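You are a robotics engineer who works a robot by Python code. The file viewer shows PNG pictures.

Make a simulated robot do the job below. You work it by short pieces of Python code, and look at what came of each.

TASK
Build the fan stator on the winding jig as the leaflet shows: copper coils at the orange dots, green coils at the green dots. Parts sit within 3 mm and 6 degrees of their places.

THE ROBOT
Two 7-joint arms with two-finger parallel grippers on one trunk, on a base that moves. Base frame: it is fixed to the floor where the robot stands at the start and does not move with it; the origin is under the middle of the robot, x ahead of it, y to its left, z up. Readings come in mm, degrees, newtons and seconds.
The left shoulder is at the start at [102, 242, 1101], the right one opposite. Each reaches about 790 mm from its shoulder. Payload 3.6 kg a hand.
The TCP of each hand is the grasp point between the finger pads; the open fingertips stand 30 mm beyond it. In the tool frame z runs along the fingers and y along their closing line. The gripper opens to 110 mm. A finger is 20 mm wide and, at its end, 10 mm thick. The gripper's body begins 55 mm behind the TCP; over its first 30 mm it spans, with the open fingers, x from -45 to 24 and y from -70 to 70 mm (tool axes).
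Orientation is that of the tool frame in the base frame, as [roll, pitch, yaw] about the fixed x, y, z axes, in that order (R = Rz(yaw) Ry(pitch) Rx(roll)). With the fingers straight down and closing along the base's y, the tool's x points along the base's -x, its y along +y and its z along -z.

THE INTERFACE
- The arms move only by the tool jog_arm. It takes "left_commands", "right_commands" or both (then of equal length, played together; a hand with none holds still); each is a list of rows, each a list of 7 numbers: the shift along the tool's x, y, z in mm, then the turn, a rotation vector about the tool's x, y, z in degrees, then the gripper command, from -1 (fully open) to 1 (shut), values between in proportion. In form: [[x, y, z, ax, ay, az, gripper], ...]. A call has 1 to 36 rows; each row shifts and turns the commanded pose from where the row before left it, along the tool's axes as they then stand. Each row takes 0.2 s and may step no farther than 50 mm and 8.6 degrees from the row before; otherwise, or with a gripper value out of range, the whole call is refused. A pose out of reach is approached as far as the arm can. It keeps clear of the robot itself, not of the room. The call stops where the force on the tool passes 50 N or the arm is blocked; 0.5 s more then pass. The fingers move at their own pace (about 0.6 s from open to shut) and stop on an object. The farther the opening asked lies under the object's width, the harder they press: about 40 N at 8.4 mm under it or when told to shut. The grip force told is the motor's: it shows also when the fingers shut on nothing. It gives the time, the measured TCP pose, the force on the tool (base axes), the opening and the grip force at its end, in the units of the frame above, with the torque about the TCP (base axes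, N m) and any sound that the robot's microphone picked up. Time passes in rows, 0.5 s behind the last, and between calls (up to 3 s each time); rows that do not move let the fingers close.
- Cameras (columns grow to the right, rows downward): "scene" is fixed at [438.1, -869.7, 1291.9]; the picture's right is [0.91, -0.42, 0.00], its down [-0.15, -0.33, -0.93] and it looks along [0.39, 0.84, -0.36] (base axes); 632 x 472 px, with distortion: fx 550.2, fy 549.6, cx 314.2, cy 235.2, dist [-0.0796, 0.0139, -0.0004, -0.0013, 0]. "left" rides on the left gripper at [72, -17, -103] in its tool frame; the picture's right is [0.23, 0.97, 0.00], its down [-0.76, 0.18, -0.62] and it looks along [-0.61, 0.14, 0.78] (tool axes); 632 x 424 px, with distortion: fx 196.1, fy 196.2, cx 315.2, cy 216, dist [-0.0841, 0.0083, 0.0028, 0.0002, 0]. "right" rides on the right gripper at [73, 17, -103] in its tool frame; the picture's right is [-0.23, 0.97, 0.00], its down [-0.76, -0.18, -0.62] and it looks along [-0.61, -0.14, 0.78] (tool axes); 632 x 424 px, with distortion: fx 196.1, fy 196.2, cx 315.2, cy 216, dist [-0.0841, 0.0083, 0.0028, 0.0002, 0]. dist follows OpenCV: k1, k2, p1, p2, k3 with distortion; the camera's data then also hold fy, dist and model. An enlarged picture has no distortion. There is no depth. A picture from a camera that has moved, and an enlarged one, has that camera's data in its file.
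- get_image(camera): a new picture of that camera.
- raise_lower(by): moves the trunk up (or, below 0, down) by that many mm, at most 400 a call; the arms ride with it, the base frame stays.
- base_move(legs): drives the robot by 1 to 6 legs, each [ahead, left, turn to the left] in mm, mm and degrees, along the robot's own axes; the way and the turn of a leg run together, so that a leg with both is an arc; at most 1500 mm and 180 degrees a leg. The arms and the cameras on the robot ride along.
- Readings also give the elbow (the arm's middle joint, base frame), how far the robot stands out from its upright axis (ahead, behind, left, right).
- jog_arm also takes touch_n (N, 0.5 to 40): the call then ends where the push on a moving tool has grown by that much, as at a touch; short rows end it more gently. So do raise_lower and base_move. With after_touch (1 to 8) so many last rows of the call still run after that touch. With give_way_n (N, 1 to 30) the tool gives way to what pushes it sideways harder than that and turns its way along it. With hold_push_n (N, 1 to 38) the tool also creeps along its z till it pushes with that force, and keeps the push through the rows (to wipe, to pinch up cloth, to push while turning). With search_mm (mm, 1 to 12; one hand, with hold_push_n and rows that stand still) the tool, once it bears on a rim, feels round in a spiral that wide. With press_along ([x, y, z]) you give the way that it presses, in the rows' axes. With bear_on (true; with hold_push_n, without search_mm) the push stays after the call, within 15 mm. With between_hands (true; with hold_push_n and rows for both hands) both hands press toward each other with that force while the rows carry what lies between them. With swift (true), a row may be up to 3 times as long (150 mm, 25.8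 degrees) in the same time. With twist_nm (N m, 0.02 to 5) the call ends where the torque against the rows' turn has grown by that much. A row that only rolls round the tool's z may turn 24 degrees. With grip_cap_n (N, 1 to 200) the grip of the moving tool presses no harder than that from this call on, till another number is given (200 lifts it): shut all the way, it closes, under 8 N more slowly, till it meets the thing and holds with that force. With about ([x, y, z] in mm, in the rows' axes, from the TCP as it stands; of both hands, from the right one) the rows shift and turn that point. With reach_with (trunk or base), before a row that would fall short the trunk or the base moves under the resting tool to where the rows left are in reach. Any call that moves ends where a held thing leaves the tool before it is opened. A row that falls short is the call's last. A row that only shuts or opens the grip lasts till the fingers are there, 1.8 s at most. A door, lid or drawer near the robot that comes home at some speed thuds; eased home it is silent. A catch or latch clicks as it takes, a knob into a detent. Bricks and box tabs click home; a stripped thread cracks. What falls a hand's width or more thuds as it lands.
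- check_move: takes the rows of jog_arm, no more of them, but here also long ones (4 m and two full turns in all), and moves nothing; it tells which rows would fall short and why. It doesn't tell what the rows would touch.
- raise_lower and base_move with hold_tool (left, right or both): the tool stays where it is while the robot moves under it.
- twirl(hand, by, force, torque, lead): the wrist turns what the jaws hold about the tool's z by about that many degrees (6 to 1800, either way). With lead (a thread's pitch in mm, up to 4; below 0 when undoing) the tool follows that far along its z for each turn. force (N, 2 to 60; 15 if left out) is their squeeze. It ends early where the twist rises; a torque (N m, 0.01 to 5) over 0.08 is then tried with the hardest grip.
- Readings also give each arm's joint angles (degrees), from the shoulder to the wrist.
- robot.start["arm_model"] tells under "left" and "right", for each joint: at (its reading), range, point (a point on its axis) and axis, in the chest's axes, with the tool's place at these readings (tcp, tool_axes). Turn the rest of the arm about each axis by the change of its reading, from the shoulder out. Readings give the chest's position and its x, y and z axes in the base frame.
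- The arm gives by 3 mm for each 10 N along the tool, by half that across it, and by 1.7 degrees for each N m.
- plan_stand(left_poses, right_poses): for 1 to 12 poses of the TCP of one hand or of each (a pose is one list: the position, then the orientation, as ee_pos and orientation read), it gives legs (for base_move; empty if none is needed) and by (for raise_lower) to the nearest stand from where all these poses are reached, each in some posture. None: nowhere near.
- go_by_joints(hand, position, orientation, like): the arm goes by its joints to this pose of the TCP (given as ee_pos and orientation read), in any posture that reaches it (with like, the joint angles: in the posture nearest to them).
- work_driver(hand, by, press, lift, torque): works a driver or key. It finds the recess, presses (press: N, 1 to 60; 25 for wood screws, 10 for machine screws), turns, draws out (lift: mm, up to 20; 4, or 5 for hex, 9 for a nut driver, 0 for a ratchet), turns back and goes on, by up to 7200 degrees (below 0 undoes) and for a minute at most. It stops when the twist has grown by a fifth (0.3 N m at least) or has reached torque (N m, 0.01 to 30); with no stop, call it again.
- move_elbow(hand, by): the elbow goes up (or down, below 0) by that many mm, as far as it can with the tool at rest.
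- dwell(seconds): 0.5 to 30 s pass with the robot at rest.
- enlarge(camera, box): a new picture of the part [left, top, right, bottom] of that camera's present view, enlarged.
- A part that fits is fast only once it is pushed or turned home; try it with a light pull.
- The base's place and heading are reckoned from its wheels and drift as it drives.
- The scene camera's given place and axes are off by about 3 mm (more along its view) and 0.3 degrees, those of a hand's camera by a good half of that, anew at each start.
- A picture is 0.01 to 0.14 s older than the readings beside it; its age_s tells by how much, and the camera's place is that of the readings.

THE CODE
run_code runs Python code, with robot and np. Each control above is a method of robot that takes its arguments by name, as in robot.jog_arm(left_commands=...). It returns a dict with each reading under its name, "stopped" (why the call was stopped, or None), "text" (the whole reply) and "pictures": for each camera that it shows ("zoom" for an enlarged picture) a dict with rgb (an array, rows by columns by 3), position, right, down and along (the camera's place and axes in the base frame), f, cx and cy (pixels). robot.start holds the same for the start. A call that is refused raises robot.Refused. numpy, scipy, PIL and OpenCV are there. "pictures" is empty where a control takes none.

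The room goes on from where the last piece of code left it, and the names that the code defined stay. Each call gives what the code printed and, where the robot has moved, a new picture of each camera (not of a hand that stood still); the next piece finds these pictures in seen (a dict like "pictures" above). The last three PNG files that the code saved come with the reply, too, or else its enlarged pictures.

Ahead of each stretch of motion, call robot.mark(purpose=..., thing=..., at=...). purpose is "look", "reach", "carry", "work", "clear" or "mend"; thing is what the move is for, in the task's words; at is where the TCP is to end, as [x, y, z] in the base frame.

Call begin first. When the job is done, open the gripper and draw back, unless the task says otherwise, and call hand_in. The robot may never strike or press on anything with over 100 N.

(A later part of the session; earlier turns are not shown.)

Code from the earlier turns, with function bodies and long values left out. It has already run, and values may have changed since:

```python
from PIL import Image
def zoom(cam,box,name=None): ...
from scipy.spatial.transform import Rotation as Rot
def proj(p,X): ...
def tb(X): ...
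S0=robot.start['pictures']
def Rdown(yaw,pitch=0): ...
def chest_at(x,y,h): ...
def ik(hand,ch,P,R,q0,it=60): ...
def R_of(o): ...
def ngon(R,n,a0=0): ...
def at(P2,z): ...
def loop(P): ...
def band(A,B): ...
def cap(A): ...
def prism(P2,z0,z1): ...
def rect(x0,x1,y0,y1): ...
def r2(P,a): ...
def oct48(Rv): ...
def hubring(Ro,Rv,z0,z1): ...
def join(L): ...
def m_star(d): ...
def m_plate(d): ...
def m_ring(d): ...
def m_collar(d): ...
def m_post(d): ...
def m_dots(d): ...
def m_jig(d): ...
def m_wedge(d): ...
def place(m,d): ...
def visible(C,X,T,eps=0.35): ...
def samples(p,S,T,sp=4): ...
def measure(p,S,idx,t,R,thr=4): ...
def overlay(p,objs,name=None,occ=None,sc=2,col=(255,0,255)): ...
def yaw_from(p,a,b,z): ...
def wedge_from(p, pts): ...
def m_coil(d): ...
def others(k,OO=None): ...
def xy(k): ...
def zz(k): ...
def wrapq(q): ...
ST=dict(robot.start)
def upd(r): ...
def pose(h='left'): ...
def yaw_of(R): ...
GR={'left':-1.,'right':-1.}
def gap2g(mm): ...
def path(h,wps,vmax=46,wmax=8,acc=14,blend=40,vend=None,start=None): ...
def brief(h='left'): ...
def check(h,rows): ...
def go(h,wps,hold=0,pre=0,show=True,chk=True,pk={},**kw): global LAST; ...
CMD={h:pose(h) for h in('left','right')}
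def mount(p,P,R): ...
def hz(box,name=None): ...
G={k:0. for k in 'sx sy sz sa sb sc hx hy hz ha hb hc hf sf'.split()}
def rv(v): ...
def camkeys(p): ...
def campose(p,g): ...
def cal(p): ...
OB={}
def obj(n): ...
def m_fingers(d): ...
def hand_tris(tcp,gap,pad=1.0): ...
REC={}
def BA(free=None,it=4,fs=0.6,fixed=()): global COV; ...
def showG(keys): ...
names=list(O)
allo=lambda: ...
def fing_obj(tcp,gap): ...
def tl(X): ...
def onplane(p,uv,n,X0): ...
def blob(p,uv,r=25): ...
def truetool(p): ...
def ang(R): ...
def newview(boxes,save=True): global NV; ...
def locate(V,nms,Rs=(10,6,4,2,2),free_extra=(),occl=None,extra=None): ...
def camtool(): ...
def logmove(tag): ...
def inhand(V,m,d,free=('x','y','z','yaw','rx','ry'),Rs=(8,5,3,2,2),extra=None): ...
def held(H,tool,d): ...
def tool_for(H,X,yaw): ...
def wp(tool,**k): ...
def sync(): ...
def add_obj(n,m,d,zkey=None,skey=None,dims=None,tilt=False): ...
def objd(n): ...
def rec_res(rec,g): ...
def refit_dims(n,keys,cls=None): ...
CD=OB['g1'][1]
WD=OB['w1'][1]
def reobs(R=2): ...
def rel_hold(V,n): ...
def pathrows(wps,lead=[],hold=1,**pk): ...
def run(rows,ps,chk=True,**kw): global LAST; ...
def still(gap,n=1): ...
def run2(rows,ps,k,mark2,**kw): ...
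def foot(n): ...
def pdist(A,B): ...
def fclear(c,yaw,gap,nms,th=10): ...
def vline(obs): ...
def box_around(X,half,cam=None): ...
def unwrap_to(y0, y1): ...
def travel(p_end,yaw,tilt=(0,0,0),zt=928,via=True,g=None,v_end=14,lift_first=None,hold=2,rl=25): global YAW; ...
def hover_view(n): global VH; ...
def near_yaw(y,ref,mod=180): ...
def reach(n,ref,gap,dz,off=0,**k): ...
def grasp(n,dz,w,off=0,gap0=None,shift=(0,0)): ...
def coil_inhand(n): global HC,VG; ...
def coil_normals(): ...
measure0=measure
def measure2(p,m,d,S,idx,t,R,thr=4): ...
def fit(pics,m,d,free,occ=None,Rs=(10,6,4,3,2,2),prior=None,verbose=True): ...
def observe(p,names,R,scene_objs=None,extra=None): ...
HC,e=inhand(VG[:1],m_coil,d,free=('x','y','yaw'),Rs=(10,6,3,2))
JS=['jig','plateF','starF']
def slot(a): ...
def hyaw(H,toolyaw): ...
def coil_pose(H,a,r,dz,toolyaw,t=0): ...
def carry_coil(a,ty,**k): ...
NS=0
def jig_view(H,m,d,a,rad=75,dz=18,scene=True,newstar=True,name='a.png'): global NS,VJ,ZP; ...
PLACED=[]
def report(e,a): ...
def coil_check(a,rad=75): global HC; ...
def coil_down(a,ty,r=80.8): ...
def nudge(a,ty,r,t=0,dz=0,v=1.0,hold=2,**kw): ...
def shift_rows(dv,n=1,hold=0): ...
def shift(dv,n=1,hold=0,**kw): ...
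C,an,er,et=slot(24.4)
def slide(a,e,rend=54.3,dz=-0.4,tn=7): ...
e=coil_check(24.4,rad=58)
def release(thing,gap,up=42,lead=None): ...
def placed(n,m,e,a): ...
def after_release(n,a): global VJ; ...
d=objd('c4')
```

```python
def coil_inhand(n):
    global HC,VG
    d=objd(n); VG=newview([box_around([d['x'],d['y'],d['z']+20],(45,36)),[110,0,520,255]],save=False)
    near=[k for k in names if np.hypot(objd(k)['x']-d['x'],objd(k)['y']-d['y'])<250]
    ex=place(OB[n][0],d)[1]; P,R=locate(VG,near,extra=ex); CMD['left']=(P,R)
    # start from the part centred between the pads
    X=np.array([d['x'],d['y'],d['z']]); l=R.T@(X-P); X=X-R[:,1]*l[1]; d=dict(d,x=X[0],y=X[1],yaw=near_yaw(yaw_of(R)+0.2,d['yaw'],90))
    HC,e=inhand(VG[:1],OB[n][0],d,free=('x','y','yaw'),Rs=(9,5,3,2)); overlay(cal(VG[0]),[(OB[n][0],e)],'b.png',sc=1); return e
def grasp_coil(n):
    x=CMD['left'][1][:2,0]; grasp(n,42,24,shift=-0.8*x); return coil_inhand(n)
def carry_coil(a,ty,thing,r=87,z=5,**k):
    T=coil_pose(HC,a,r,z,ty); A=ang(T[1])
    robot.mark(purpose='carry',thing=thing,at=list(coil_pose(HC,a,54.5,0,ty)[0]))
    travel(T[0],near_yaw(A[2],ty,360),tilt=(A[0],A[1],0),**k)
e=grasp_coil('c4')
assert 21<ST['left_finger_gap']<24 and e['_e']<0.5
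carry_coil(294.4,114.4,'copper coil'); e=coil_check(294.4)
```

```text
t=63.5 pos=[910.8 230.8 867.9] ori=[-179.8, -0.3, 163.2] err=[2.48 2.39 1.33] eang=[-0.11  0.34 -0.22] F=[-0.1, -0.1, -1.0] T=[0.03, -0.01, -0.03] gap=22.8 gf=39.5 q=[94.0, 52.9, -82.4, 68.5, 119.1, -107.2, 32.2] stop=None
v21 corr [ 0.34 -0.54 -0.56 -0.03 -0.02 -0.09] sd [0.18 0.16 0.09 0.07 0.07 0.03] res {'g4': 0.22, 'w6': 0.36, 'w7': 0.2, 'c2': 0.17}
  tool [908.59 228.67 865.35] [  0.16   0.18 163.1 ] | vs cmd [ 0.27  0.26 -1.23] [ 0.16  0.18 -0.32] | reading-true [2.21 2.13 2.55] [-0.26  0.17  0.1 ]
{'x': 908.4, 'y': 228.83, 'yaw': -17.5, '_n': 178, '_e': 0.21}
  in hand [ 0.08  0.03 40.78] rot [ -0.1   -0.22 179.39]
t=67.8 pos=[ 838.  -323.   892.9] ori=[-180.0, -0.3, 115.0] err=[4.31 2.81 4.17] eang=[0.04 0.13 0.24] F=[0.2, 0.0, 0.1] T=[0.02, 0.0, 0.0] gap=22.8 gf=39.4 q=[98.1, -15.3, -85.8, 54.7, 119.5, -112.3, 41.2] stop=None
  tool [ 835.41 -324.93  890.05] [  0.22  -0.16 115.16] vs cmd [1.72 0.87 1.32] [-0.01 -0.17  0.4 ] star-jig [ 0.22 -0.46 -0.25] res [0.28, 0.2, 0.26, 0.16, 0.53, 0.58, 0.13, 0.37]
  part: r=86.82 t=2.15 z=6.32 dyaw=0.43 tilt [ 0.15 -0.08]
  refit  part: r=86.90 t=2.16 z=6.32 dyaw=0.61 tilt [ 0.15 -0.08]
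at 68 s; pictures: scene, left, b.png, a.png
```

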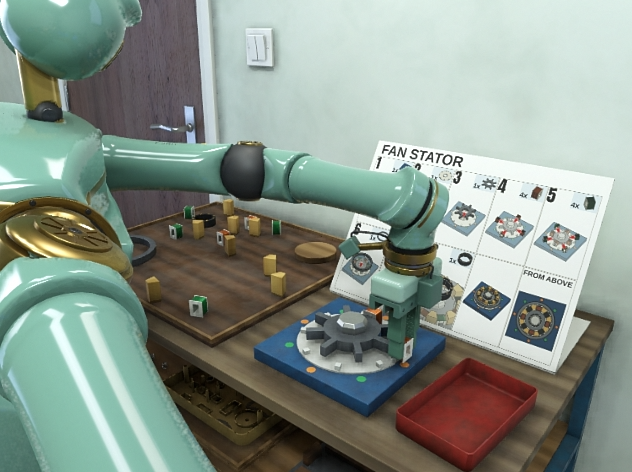

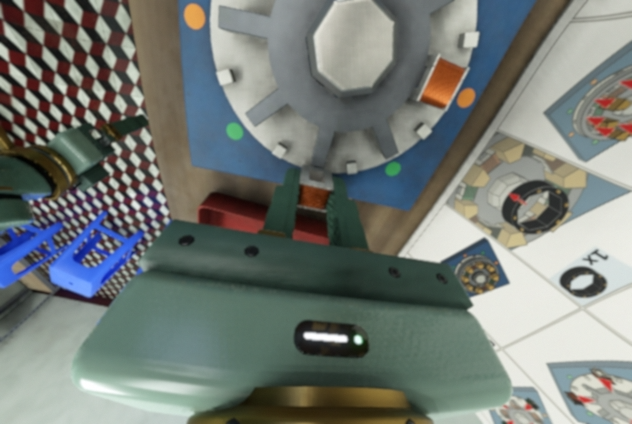

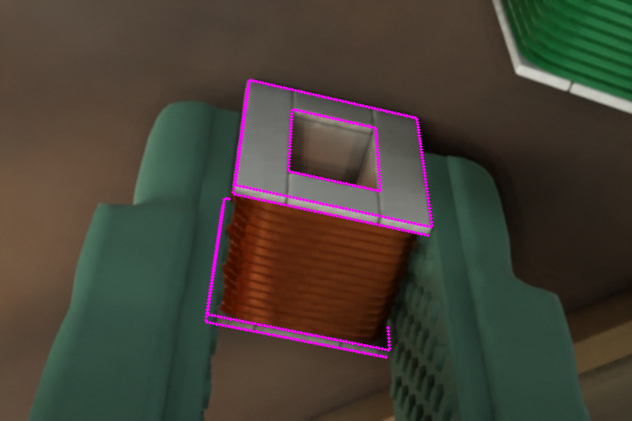

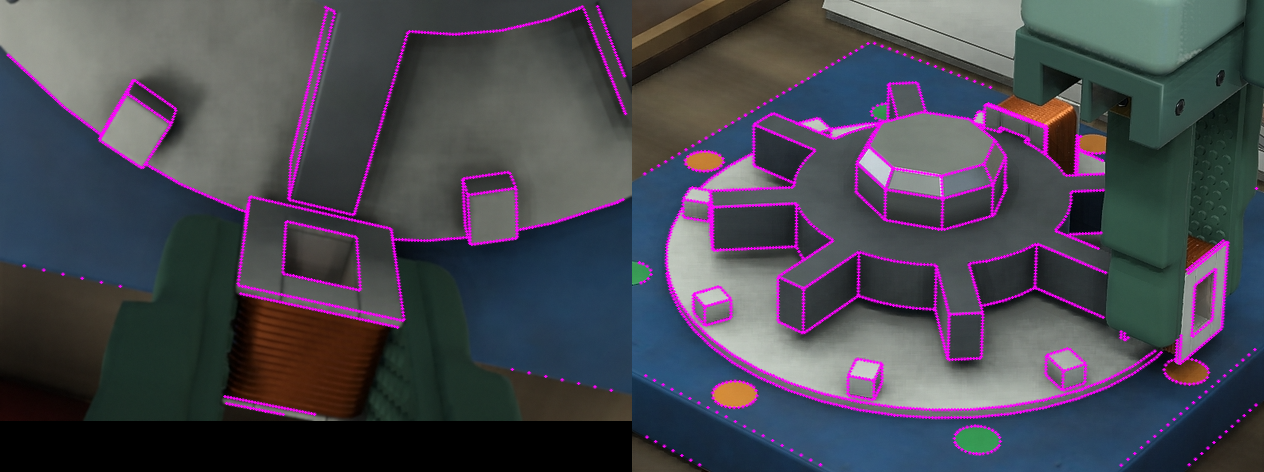

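```python
def rtz(e,a):
    C,an,er,et=slot(a); X=np.array([e['x'],e['y'],e['z']])-C; return X@er,X@et,X[2]
def glide(a,e,rend=81.0,zend=-0.3,tb_=0.):
    C,an,er,et=slot(a); r,t,z=rtz(e,a); D=r-rend; Z=zend-z; up=np.array([0,0,1.]); t-=tb_
    D2=min(3.0,D*0.6); D1=D-D2
    W=[(0.25*D1,0.35,0.3),(0.35*D1,0.45,0.4),(0.4*D1,0.2,0.22),(0.4*D2,0,0.08),(0.35*D2,0,0),(0.25*D2,0,0)]
    rows=[]
    for dr,ft_,fz in W: rows+=shift_rows(-dr*er-t*ft_*et+Z*fz*up)
    P,R=CMD['left']; run(rows,[(P-D*er-t*et+Z*up,R)],chk=False,touch_n=8)
glide(294.4,e); e=coil_check(294.4)
```

```text
t=69.2 pos=[ 833.3 -318.2  886.1] ori=[-180.0, -0.2, 115.1] err=[2.28 2.23 2.67] eang=[-0.04  0.25 -0.06] F=[0.1, -0.2, 2.2] T=[-0.05, 0.01, 0.03] gap=22.8 gf=39.1 q=[97.4, -13.8, -86.3, 57.8, 118.9, -111.6, 42.4] stop=None
  tool [ 831.06 -320.3   883.65] [  0.18  -0.14 115.19] vs cmd [0.04 0.14 0.22] [-0.05  0.02  0.02] star-jig [ 0.23 -0.45 -0.22] res [0.35, 0.22, 0.31, 0.18, 0.38, 0.58, 0.12, 0.4]
  part: r=80.85 t=-0.00 z=-0.08 dyaw=0.42 tilt [ 0.11 -0.12]
  refit  part: r=80.92 t=-0.05 z=-0.08 dyaw=0.58 tilt [ 0.11 -0.12]
at 69 s; pictures: scene, left, a.png
```

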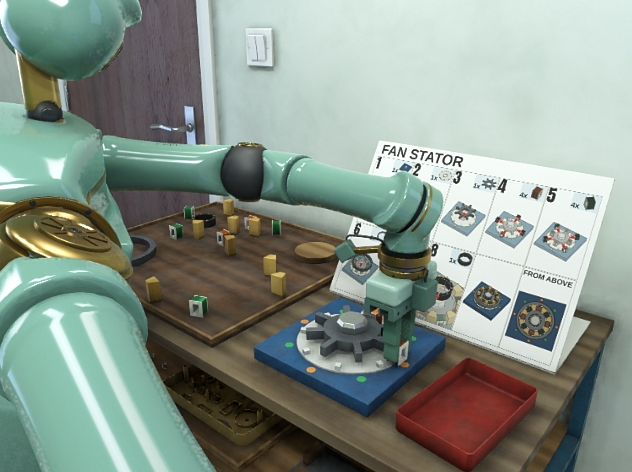

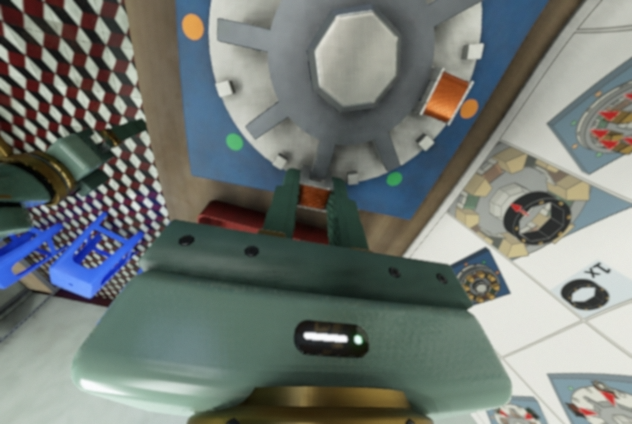

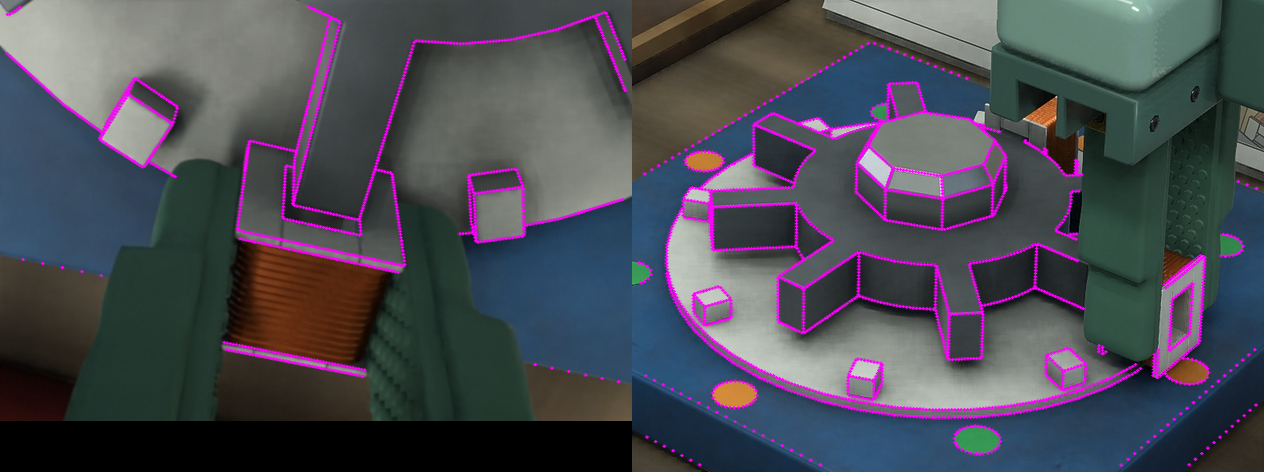

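```python
def finish_coil(a,e,n,thing,gap=32):
    r,t,z=rtz(e,a); assert abs(t)<0.6 and z<0.45,(r,t,z)
    robot.mark(purpose='work',thing=thing+' onto its tooth',at=list(CMD['left'][0]-slot(a)[2]*(r-54.4)))
    slide(a,e,rend=54.4,dz=0 if ST['left_wrist_force'][2]>1.5 else -0.3); stopped=ST['stopped']; e=coil_check(a,rad=58); r,t,z=rtz(e,a)
    assert not stopped and 53<r<55.6,(r,stopped)
    placed(n,m_coil,e,a); release(thing,gap); after_release(n,a)
finish_coil(294.4,e,'k294','copper coil')
d=objd('c2'); print(tb([d['x'],d['y']]),d['yaw']); robot.mark(purpose='reach',thing='copper coil',at=[d['x'],d['y'],d['z']+42])
reach('c2',29,37,74)
```

```text
t=72.0 pos=[ 820.8 -294.5  886.7] ori=[-180.0, -0.2, 115.1] err=[0.54 1.58 3.05] eang=[ 0.01  0.23 -0.09] F=[0.4, -0.2, 1.5] T=[-0.04, 0.0, 0.0] gap=22.8 gf=39.8 q=[97.6, -7.4, -87.2, 68.7, 119.9, -111.5, 47.0] stop=None
  tool [ 818.91 -295.96  883.7 ] [  0.15  -0.13 115.16] vs cmd [-1.35  0.12  0.04] [-0.02  0.02 -0.03] star-jig [-0.14 -0.28 -1.3 ] res [0.37, 0.13, 0.23, 0.36, 0.24, 0.38, 0.53, 0.12, 0.45]
  part: r=53.98 t=0.14 z=-0.04 dyaw=1.48 tilt [ 0.08 -0.13]
  refit  part: r=54.11 t=-0.18 z=-0.04 dyaw=1.57 tilt [ 0.08 -0.13]
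t=74.3 pos=[ 821.3 -295.5  928.3] ori=[-180.0, -0.2, 115.1] err=[2.39 0.46 2.6 ] eang=[ 0.03  0.21 -0.06] F=[0.0, 0.8, 0.2] T=[-0.02, 0.0, 0.01] gap=32.2 gf=0.0 q=[102.6, -7.7, -85.8, 68.4, 126.2, -115.1, 49.0] stop=None
  left at:  part: r=53.70 t=0.30 z=0.00 dyaw=1.63 tilt [0 0]
[[894.94 -56.31]] 29.78209032184904
t=78.3 pos=[840.9 324.2 899.9] ori=[180.0, 0.2, 29.3] err=[ 4.88 -0.07  1.33] eang=[-0.1   0.17 -0.48] F=[-0.5, 0.0, 0.2] T=[-0.01, 0.0, 0.0] gap=37.0 gf=0.0 q=[69.8, 63.6, -41.6, 75.9, 118.6, -129.9, -100.0] stop=None
v26 corr [-0.24 -0.9  -0.23  0.03  0.06  0.02] sd [0.13 0.15 0.1  0.04 0.05 0.02] res {'w6': 0.4, 'w7': 1.8, 'c2': 0.33, 'collar': 1.04, 'w8': 0.7, 'g3': 0.37, 'g4': 0.28}
  tool [839.09 323.35 898.16] [-0.36  0.13 29.38] | vs cmd [ 3.07 -0.91 -0.41] [-0.36  0.12 -0.4 ] | reading-true [1.81 0.85 1.74] [ 0.26  0.05 -0.09]
  tool [839.09 323.35 898.23] [-0.37  0.08 29.39] c2 [836.02 324.27 824.57  29.78] rel [-1.9  -2.67 73.65]
at 78 s; pictures: scene, left, b.png, a.png
```

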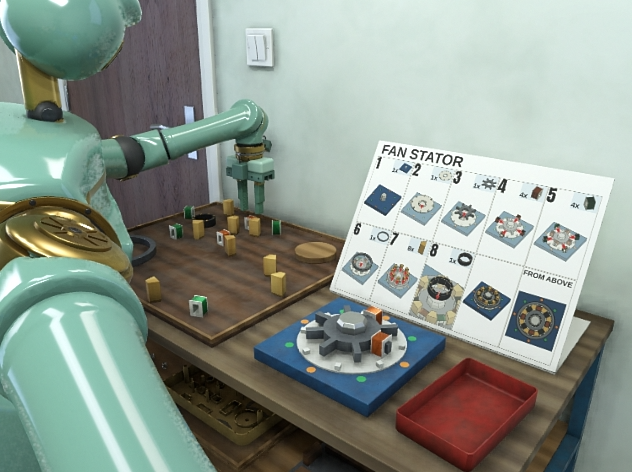

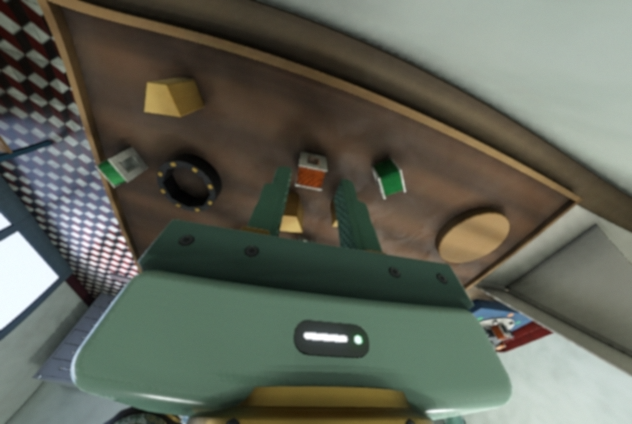

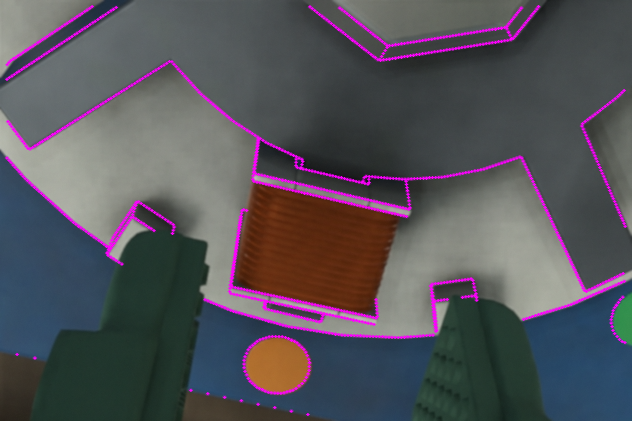

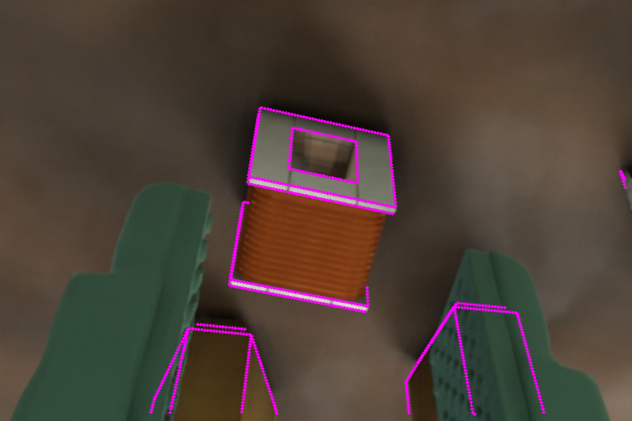

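```python
print(ST['left_elbow'])
e=grasp_coil('c2'); print(ST['left_elbow'])
```

```text
[557.3, 317.0, 1035.3]
t=80.8 pos=[837.3 326.6 868.5] ori=[-179.6, 0.1, 29.8] err=[1.98 2.72 1.93] eang=[0.3  0.29 0.02] F=[-1.0, -0.7, 1.0] T=[-0.02, -0.02, 0.0] gap=23.1 gf=39.3 q=[64.4, 63.7, -40.2, 76.3, 113.5, -123.4, -103.8] stop=None
v27 corr [-0.23 -0.36 -1.33  0.04  0.2   0.05] sd [0.13 0.19 0.14 0.06 0.06 0.04] res {'w6': 0.55, 'collar': 0.74, 'w8': 0.33, 'g3': 0.2, 'g4': 0.26}
  tool [835.27 325.64 866.05] [-0.05  0.18 30.03] | vs cmd [-0.05  1.76 -0.53] [-0.05  0.18  0.25] | reading-true [2.03 0.96 2.45] [ 0.35  0.11 -0.23]
{'x': 835.32, 'y': 326.05, 'yaw': 30.41, '_n': 163, '_e': 0.33}
  in hand [ 0.38 -0.3  41.47] rot [-0.04 -0.18  0.38]
[550.8, 316.8, 1023.2]
at 81 s; pictures: scene, left, b.png
```

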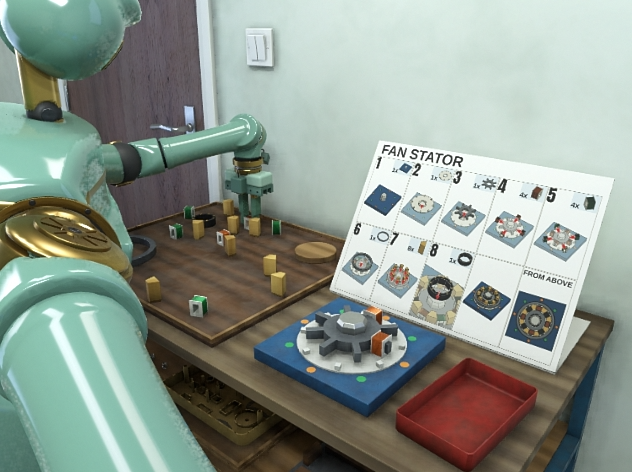

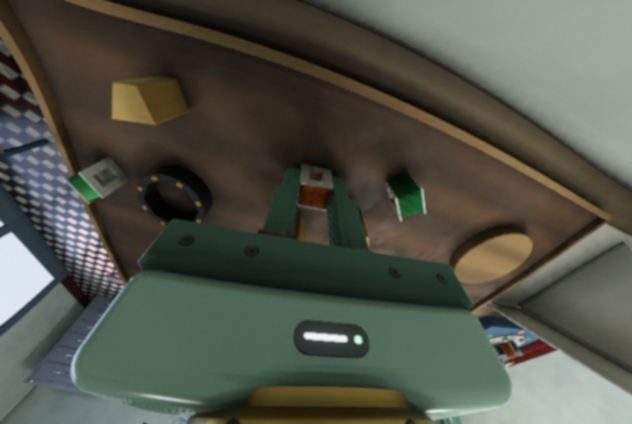

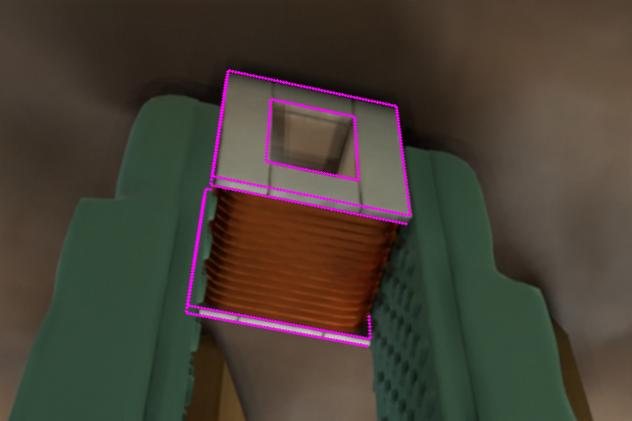

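```python
def need_via(A,B):
    a,b=tb(A[:2])[0],tb(B[:2])[0]; c=np.array([805,-403.]); t=np.clip((c-a)@(b-a)/((b-a)@(b-a)),0,1); q=a+t*(b-a)
    return np.linalg.norm(q-c)<125 or (q[0]>805 and q[1]<-280)
travel0=travel
def travel(p_end,yaw,zt=936,via=None,**k):
    if via is None: via=need_via(CMD['left'][0],np.array(p_end,float))
    return travel0(p_end,yaw,zt=zt,via=via,**k)
def slide(a,e,rend=54.3,dz=-0.4,tn=7,back=True):
    C,an,er,et=slot(a); r,t,z=rtz(e,a); j=objd('jig')
    # end on the jig's own line, so the core is drawn back to its middle
    an0=np.radians(near_yaw(j['yaw'],a,45)); X0=np.array([j['x']+rend*np.cos(an0),j['y']+rend*np.sin(an0),C[2]]); tend=(X0-C)@et
    tend=np.sign(tend)*(abs(tend)+0.4) if back and abs(tend)>0.6 else 0
    D=r-rend; steps=[0.8,0.9,1.0,1.6,2.8]; tail=[3.0,1.8,0.8]; mid=D-sum(steps)-sum(tail); n=int(np.ceil(mid/4.5)); steps=steps+[mid/n]*n+tail
    rows=[]; late=sum(steps[5:]); print('  aim t at end',round(tend,2))
    for i,s in enumerate(steps): rows+=shift_rows(-s*er+((-t*et+[0,0,dz])*[0.7,0.3][i] if i<2 else 0)+(tend*et*s/late if i>=5 else 0))
    P,R=CMD['left']; run(rows,[(P-D*er+(tend-t)*et+[0,0,dz],R)],touch_n=tn)
def bring_coil(a,ty,thing,**k):
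    carry_coil(a,ty,thing,**k); e=coil_check(a); r,t,z=rtz(e,a); assert r>81.5 and z>0.8 and abs(t)<6
    glide(a,e); return coil_check(a)
e=bring_coil(204.4,24.4,'copper coil'); print(ST['left_elbow'])
```

```text
t=85.5 pos=[ 719.6 -279.5  887.7] ori=[-179.6, 0.3, 22.4] err=[ 2.04  1.15 -1.73] eang=[ 0.28  0.25 -0.3 ] F=[-0.9, 0.2, 0.6] T=[-0.01, 0.0, 0.03] gap=22.5 gf=39.3 q=[88.5, -2.2, -80.4, 96.1, 121.7, -126.9, -16.9] stop=None
  tool [ 716.57 -280.25  885.54] [-0.09  0.45 22.6 ] vs cmd [-0.99  0.4  -3.89] [-0.06  0.27 -0.09] star-jig [-0.12 -0.23 -1.39] res [0.11, 0.27, 0.38, 0.35, 0.21, 0.39, 0.39, 0.14, 0.47]
  part: r=88.00 t=-0.62 z=1.11 dyaw=-0.00 tilt [0.05 0.27]
  refit  part: r=87.90 t=-0.22 z=1.11 dyaw=-0.07 tilt [0.05 0.27]
t=86.9 pos=[ 724.2 -277.8  888.6] ori=[-179.7, 0.3, 22.4] err=[ 1.19 -0.05  4.47] eang=[ 0.25 -0.06 -0.21] F=[-0.6, -1.1, 3.2] T=[-0.05, -0.02, -0.01] gap=22.5 gf=39.1 q=[88.3, -2.0, -80.1, 95.5, 121.4, -126.9, -17.9] stop=None
  tool [ 720.98 -279.19  885.43] [-0.24  0.44 22.54] vs cmd [-2.02 -1.44  1.29] [-0.15 -0.02 -0.07] star-jig [-0.08 -0.18 -1.41] res [0.33, 0.3, 0.4, 0.21, 0.41, 0.36, 0.14, 0.46]
  part: r=83.61 t=0.30 z=0.99 dyaw=-0.04 tilt [-0.1   0.32]
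  refit  part: r=83.59 t=0.71 z=0.99 dyaw=-0.15 tilt [-0.1   0.32]
[719.2, 6.0, 1029.4]
at 87 s; pictures: scene, left, a.png
```

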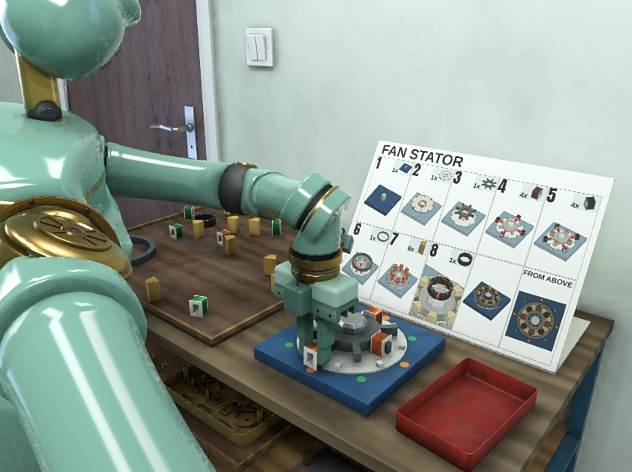

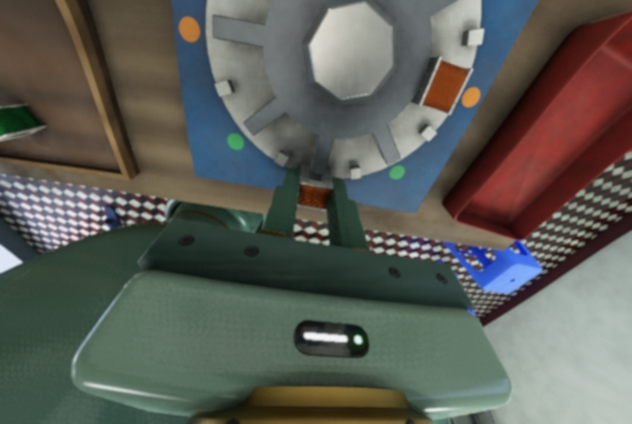

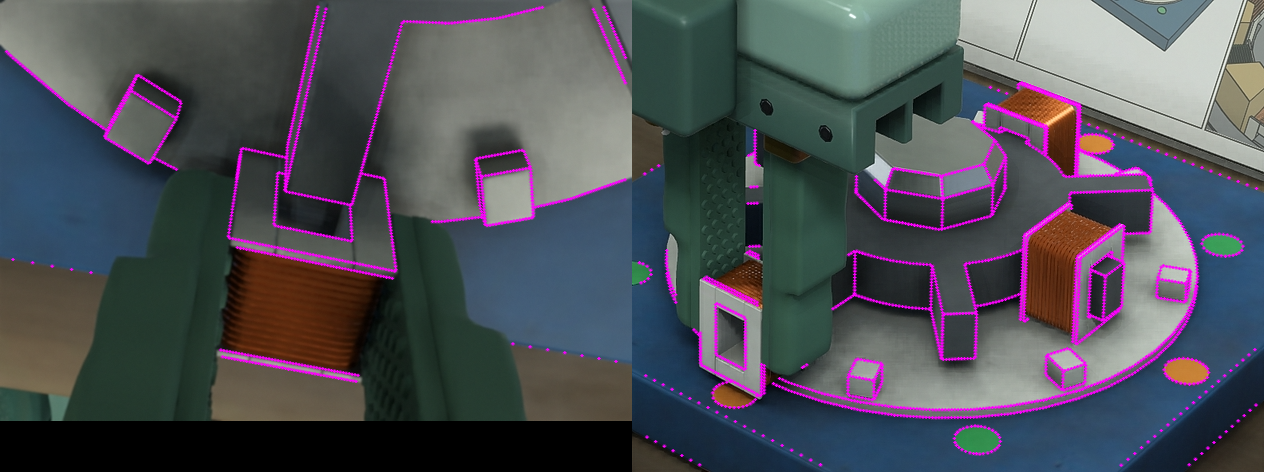

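```python
def refit_held(m,d,H,a,free=('x','y','z','yaw')):
    P,R=CMD['left']; e=held(H,(P,R),d); occ=np.concatenate([hand_tris((P,R),VJ[0]['gap'])]+[place(*obj(k))[1] for k in JS[1:]+PLACED])
    zc=zoom('scene',list(np.round(np.r_[proj(S0['scene'],[e['x']-G['sx'],e['y'],e['z']+18])[0]-[30,26],proj(S0['scene'],[e['x']-G['sx'],e['y'],e['z']+18])[0]+[30,26]]).astype(int).tolist()))
    e2=fit([cal(VJ[0]),cal(zc)],m,e,list(free),occ=occ,Rs=(7,4,3,2),verbose=True); report(e2,a)
    A=overlay(cal(VJ[0]),[(m,e2),obj(JS[2])],occ=occ,sc=1); B=overlay(cal(zc),[(m,e2),obj(JS[2]),obj('plateF')],occ=occ,sc=1); Image.fromarray(np.hstack([np.pad(A,((0,B.shape[0]-A.shape[0]),(0,0),(0,0))),B])).save('a.png')
    H=(R.T@(np.array([e2['x'],e2['y'],e2['z']])-P),R.T@R_of([e2['rx'],e2['ry'],e2['yaw']])); print('  in hand',H[0]); return H,e2
H_,e_=refit_held(m_coil,objd('c3'),HC,204.4,free=('x','y','z','yaw','rx','ry'))
HC,e=refit_held(m_coil,objd('c3'),HC,204.4)
```

```text
{'x': 720.46, 'y': -279.27, 'z': 843.18, 'yaw': 22.24, 'rx': 0.62, 'ry': 0.44, '_n': 243, '_e': 0.36}
  part: r=84.14 t=0.43 z=0.23 dyaw=-0.72 tilt [0.62 0.44]
  in hand [-0.15 -0.17 42.24]
{'x': 720.55, 'y': -279.37, 'z': 843.16, 'yaw': 22.39, '_n': 244, '_e': 0.45}
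  part: r=84.10 t=0.55 z=0.20 dyaw=-0.57 tilt [-0.1   0.32]
  in hand [-0.11 -0.04 42.27]
at 87 s; pictures: a.png
```

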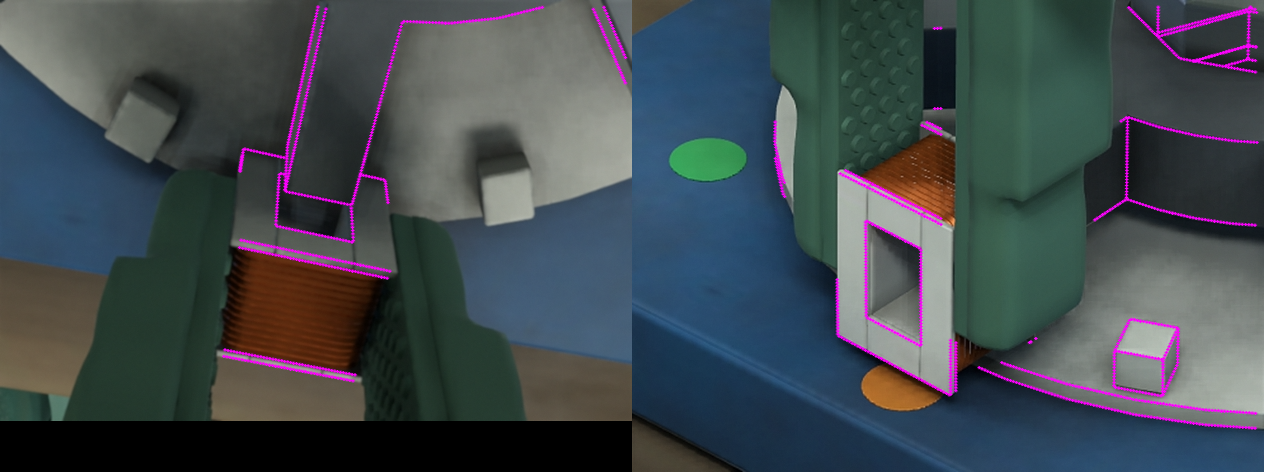

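```python
def edge(a,e,rend=80.8,dz=0.,n=3):
    C,an,er,et=slot(a); r,t,z=rtz(e,a); shift(-(r-rend)*er-t*et+[0,0,dz],n=n,touch_n=8); return coil_check(a)
e=edge(204.4,e,dz=0.5)
```

```text
t=87.8 pos=[ 727.3 -277.4  889. ] ori=[-179.7, 0.3, 22.4] err=[ 3.49 -0.01  3.07] eang=[ 0.4  -0.05 -0.14] F=[-0.8, -0.7, 1.5] T=[-0.01, 0.01, -0.04] gap=22.5 gf=38.9 q=[88.4, -1.8, -80.0, 95.1, 121.4, -127.0, -18.5] stop=None
  tool [ 724.45 -277.88  885.43] [-0.16  0.39 22.57] vs cmd [ 0.65 -0.48 -0.5 ] [ 0.08 -0.05  0.04] star-jig [-0.15 -0.19 -1.35] res [0.36, 0.34, 0.35, 0.2, 0.43, 0.39, 0.13, 0.48]
  part: r=80.27 t=0.59 z=0.21 dyaw=-0.60 tilt [-0.04  0.24]
  refit  part: r=80.19 t=0.62 z=0.21 dyaw=-0.30 tilt [-0.04  0.24]
at 88 s; pictures: scene, left, a.png
```

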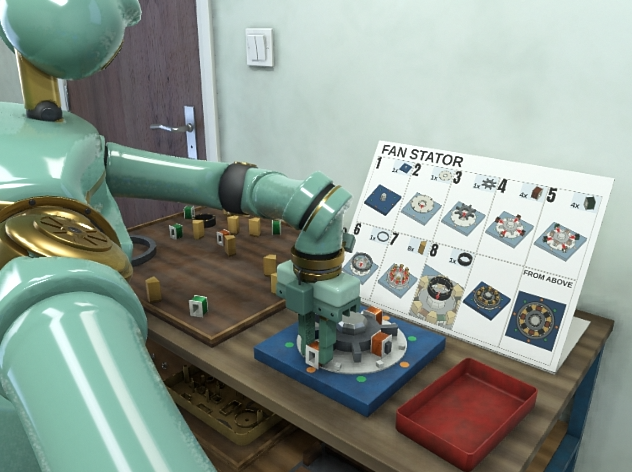

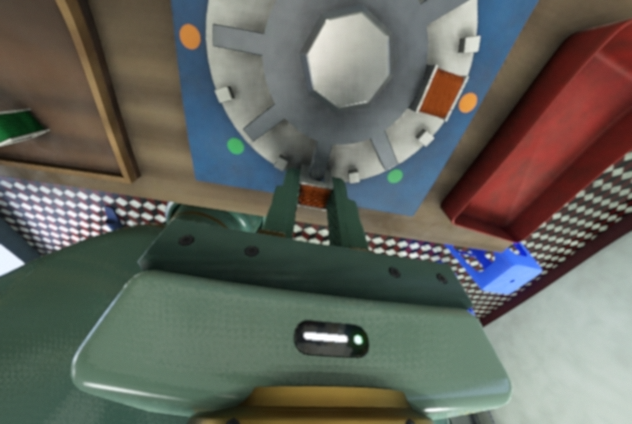

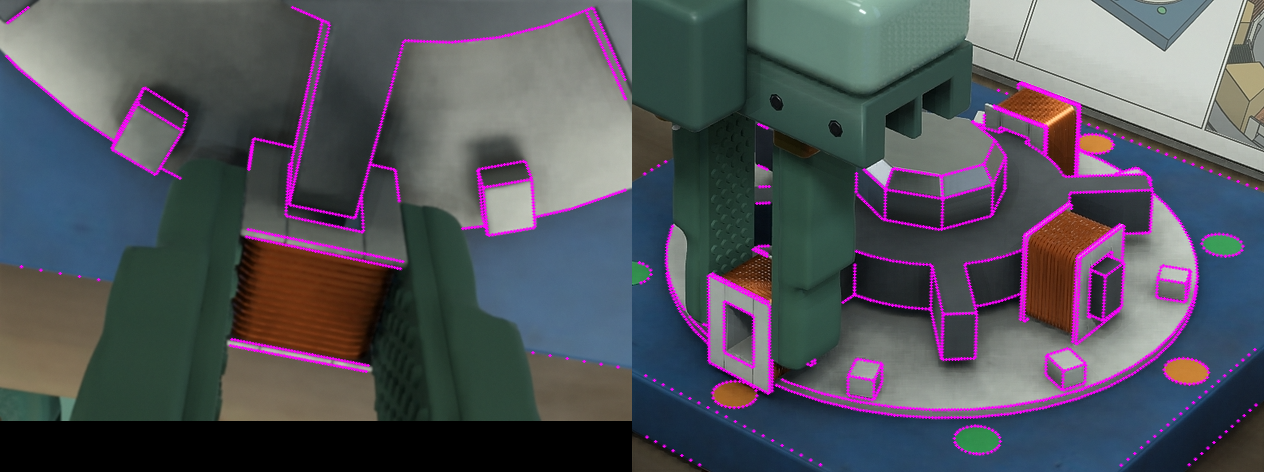

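```python
def finish_coil(a,e,n,thing,gap=32):
    r,t,z=rtz(e,a); assert abs(t)<0.7 and z<0.5,(r,t,z)
    robot.mark(purpose='work',thing=thing+' onto its tooth',at=list(CMD['left'][0]-slot(a)[2]*(r-54.4)))
    slide(a,e,rend=54.5,dz=0 if ST['left_wrist_force'][2]>1.2 else -0.3); stopped=ST['stopped']; e=coil_check(a,rad=58); r,t,z=rtz(e,a)
    assert not stopped and 53<r<55.6,(r,stopped)
    placed(n,m_coil,e,a); release(thing,gap); after_release(n,a)
def reach_coil(n,ref,thing,gap=38):
    d=objd(n); robot.mark(purpose='reach',thing=thing,at=[d['x'],d['y'],d['z']+42]); reach(n,ref,gap,74); print('elbow',ST['left_elbow'])
finish_coil(204.4,e,'k204','copper coil')
reach_coil('c1',17,'copper coil')
```

```text
aim t at end 1.57
t=90.3 pos=[ 751.3 -264.1  888.7] ori=[-179.6, 0.4, 22.4] err=[2.83 4.6  3.27] eang=[ 0.38  0.13 -0.18] F=[-0.5, 0.0, 1.1] T=[0.03, 0.0, -0.02] gap=22.5 gf=39.0 q=[88.1, 0.0, -78.5, 92.3, 121.0, -127.6, -22.9] stop=None
  tool [ 749.18 -266.19  885.37] [-0.03  0.38 22.61] vs cmd [ 0.71  2.5  -0.06] [ 0.13 -0.01  0.03] star-jig [-0.2  -0.15 -1.54] res [0.25, 0.08, 0.33, 0.38, 0.22, 0.48, 0.34, 0.14, 0.44]
  part: r=52.87 t=-0.35 z=0.14 dyaw=-0.38 tilt [0.08 0.18]
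  refit  part: r=52.82 t=6.44 z=0.14 dyaw=-0.03 tilt [0.08 0.18]
Traceback (most recent call last):
  File "code64", line 9, in <module>
    finish_coil(204.4,e,'k204','copper coil')
    ~~~~~~~~~~~^^^^^^^^^^^^^^^^^^^^^^^^^^^^^^
  File "code64", line 5, in finish_coil
    assert not stopped and 53<r<55.6,(r,stopped)
           ^^^^^^^^^^^^^^^^^^^^^^^^^
AssertionError: (np.float64(52.81542010246097), None)
at 90 s; pictures: scene, left, a.png
```

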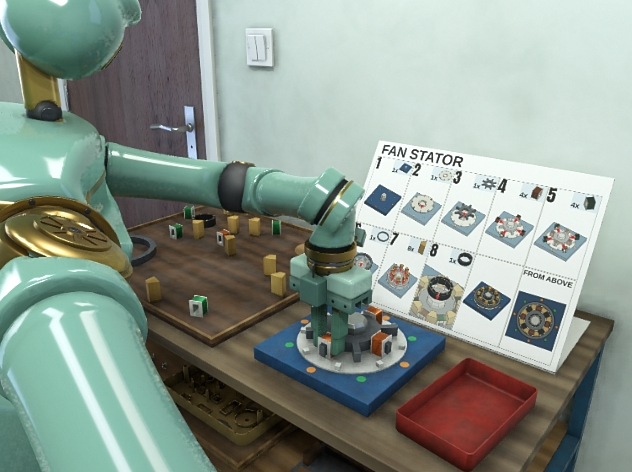

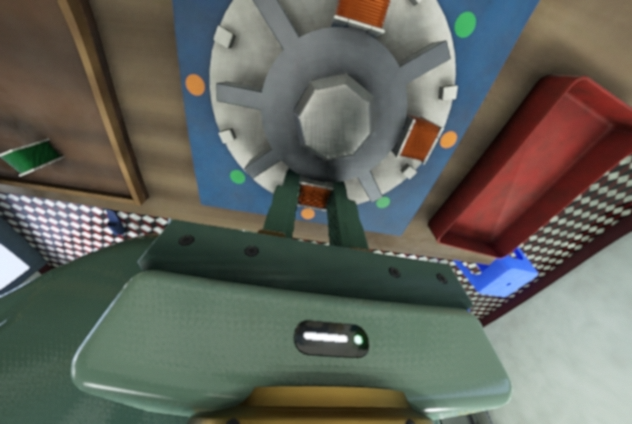

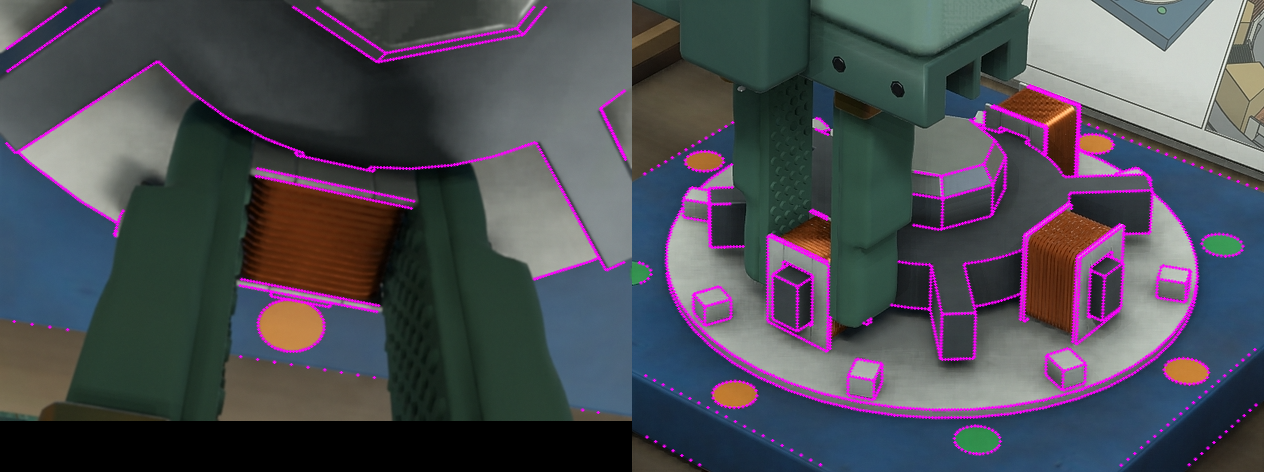

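```python
def coil_check(a,rad=75):
    global HC
    d=objd('c3'); P,R=jig_view(HC,m_coil,d,a,rad=rad); e=held(HC,(P,R),d); report(e,a)
    e2=fit([cal(VJ[0])],m_coil,e,['x','y','yaw'],occ=np.r_[hand_tris((P,R),VJ[0]['gap'],0.3),place(*obj(JS[2]))[1]],Rs=(5,3,2),verbose=False,prior={'x':1.5,'y':1.5,'yaw':1.5}); print('  refit',end=''); report(e2,a)
    objs=[obj(k) for k in JS+PLACED]+[(m_coil,e)]; occ=hand_tris((P,R),VJ[0]['gap'],0)
    A=overlay(cal(VJ[0]),objs,occ=occ,sc=1); B=overlay(cal(ZP),objs,occ=occ,sc=1); Image.fromarray(np.hstack([np.pad(A,((0,B.shape[0]-A.shape[0]),(0,0),(0,0))),B])).save('a.png'); return e2
C,an,er,et=slot(204.4)
shift(1.5*er+2.2*et+[0,0,0.1],n=3,touch_n=8); e=coil_check(204.4,rad=58)
```

```text
t=91.1 pos=[ 752.3 -266.   887.6] ori=[-179.5, 0.3, 22.4] err=[3.65 2.8  2.13] eang=[ 0.38  0.09 -0.21] F=[0.8, 1.4, 1.5] T=[0.04, 0.01, 0.01] gap=22.5 gf=39.8 q=[88.2, -0.4, -78.6, 92.0, 120.9, -127.6, -22.9] stop=None
  tool [ 749.26 -267.33  885.37] [ 0.    0.32 22.64] vs cmd [ 0.61  1.48 -0.1 ] [ 0.03 -0.06  0.03] star-jig [-0.21 -0.2  -1.41] res [0.14, 0.06, 0.3, 0.36, 0.21, 0.51, 0.35, 0.13, 0.5]
  part: r=53.16 t=0.56 z=0.15 dyaw=-0.47 tilt [0.08 0.11]
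  refit  part: r=53.13 t=0.73 z=0.15 dyaw=-0.23 tilt [0.08 0.11]
at 91 s; pictures: scene, a.png
```

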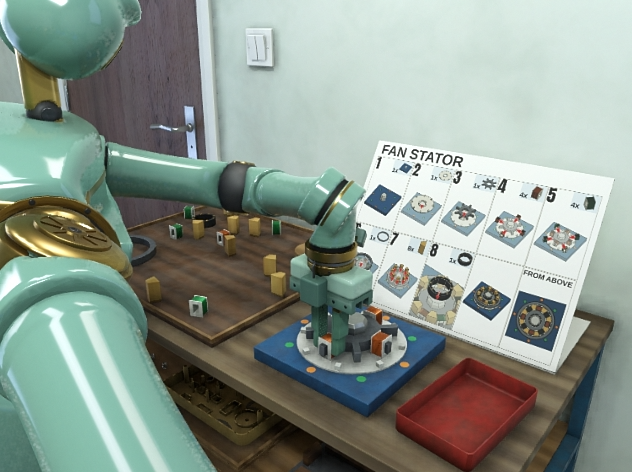

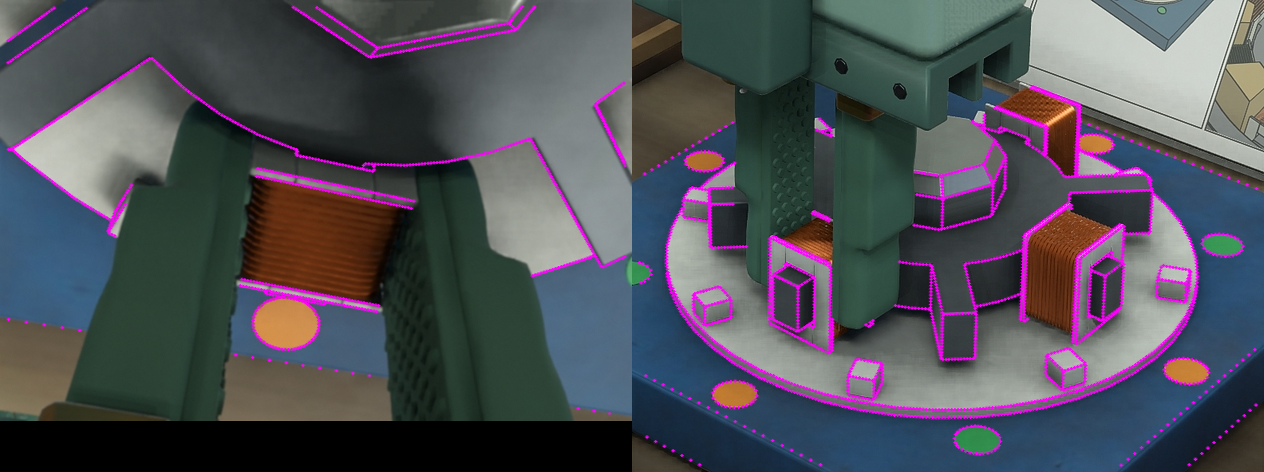

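```python
C,an,er,et=slot(204.4)
shift(1.0*er+1.3*et,n=2,touch_n=8); e=coil_check(204.4,rad=58)
```

```text
t=92.0 pos=[ 750.8 -269.2  888.7] ori=[-179.5, 0.3, 22.5] err=[ 1.96 -0.28  3.33] eang=[ 0.34  0.15 -0.14] F=[-0.3, 4.4, 2.0] T=[0.05, -0.02, 0.05] gap=22.5 gf=39.4 q=[88.3, -0.9, -78.8, 91.6, 120.9, -127.5, -22.8] stop=None
  tool [ 748.37 -270.04  885.36] [ 0.03  0.31 22.65] vs cmd [-0.48 -1.13 -0.01] [ 0.03 -0.    0.02] star-jig [ 0.06 -0.38 -1.03] res [0.13, 0.12, 0.34, 0.35, 0.21, 0.56, 0.37, 0.14, 0.9]
  part: r=55.21 t=2.05 z=0.14 dyaw=-0.84 tilt [0.11 0.1 ]
  refit  part: r=55.19 t=2.15 z=0.14 dyaw=-0.68 tilt [0.11 0.1 ]
at 92 s; pictures: scene, a.png
```

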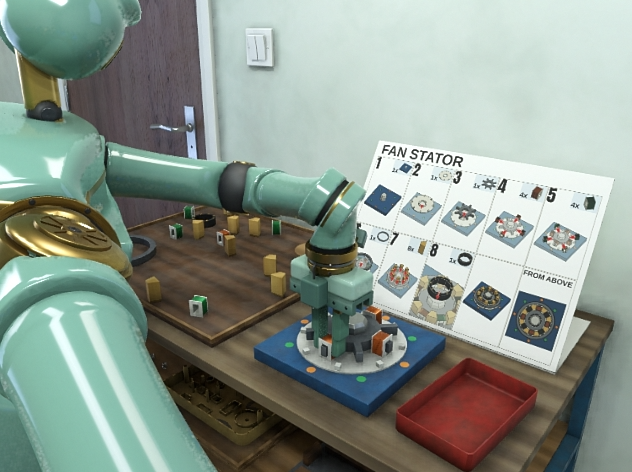

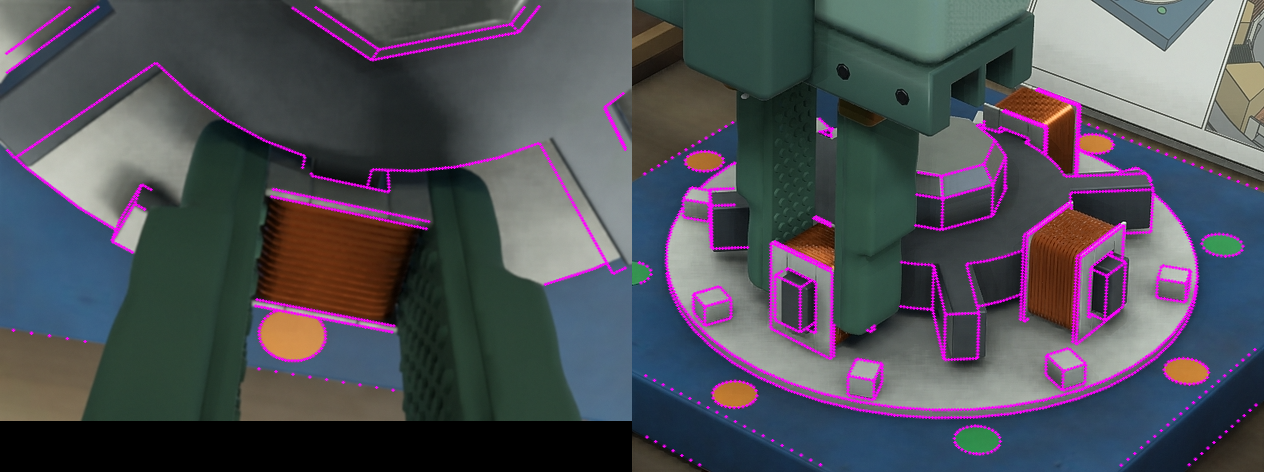

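```python
def star_search(pics,ex):
    n=JS[2]; y0=near_yaw(objd('jig')['yaw'],G[n+'.yaw'],45); best=None
    for dy in np.arange(-3,3.01,0.5):
        d=dict(objd(n),yaw=y0+dy); S,T=place(m_star,d); sc=0
        for p in pics:
            q=cal(p); TT=[T,place(*obj('jig'))[1],hand_tris(truetool(p) if p.get('cam')=='left' else p['tcp'],p['gap'])]+([ex] if ex is not None else [])
            idx,t=samples(q,S,np.concatenate(TT),sp=8)
            if len(idx)<5: continue
            i2,t2,uv,nr,w=measure0(q,S,idx,t,3); X=S[i2,0]+(S[i2,1]-S[i2,0])*t2[:,None]; r=np.sum((proj(q,X)-uv)*nr,1); sc+=np.sum(w*np.exp(-r*r/2))/len(idx)
        if best is None or sc>best[0]: best=(sc,y0+dy)
    G[n+'.yaw']=float(best[1])
def jig_view(H,m,d,a,rad=75,dz=18,scene=True,newstar=True,name='a.png'):
    global VJ,NS,ZP
    C,an,er,et=slot(a); VJ=newview([box_around(C+er*rad+[0,0,dz],(52,42)),[130,0,510,255]],save=False)
    def getex():
        L=([place(m,held(H,truetool(VJ[0]),d))[1]] if H is not None else [])+[place(*obj(k))[1] for k in PLACED]
        return np.concatenate(L) if L else None
    if newstar:
        NS+=1; n='star%d'%NS; add_obj(n,m_star,objd(JS[2]),skey='star.s',dims=OB['star'][1],zkey='starF.z'); JS[2]=n
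    fk=[JS[2]+s for s in('.x','.y','.yaw')] if newstar else []; vk=[VJ[0]['view']+'.'+k for k in 'xyzabc']
    for k in vk: G[k]=0.
    ex=getex()
    for R_ in (10,6,3):
        observe(VJ[1],JS,R_,extra=ex); BA(free=set(vk),fs=R_/4,it=2)
    T=truetool(VJ[0]); ex=getex(); pics=list(VJ)
    ZP=zoom('scene',[290,288,420,385]); ZP['tcp']=T; ZP['gap']=ST['left_finger_gap']; pics.append(ZP)
    if newstar: star_search(pics[1:],ex)
    for R_ in (5,4,2,2):
        for p in pics: observe(p,JS,R_,extra=ex)
        BA(free=set(vk+fk),fs=max(.6,R_/4),it=2)
    P,R=truetool(VJ[0]); s=objd(JS[2]); j=objd('jig')
    print('  tool',P,ang(R),'vs cmd',P-CMD['left'][0],np.degrees(Rot.from_matrix(R@CMD['left'][1].T).as_rotvec()),'star-jig',np.round([s['x']-j['x'],s['y']-j['y'],near_yaw(s['yaw']-j['yaw'],0,45)],2),
          'res',[round(float(np.median(np.abs(rec_res(r,G)))),2) for r in REC.values() if any(r[0] is p for p in pics)])
    CMD['left']=(P,R); return P,R
for k in [k for k in REC if k[1]==JS[2]]: REC.pop(k)
e=coil_check(204.4,rad=58)
```

```text
tool [ 748.38 -270.06  885.38] [ 0.06  0.32 22.64] vs cmd [ 0.01 -0.02  0.01] [ 0.02  0.01 -0.01] star-jig [ 0.09 -0.38  0.85] res [0.18, 0.14, 0.29, 0.34, 0.2, 0.47, 0.36, 0.14, 0.43]
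  part: r=55.28 t=0.23 z=0.15 dyaw=-2.73 tilt [0.14 0.09]
  refit  part: r=55.27 t=0.45 z=0.15 dyaw=-2.54 tilt [0.14 0.09]
at 92 s; pictures: a.png
```

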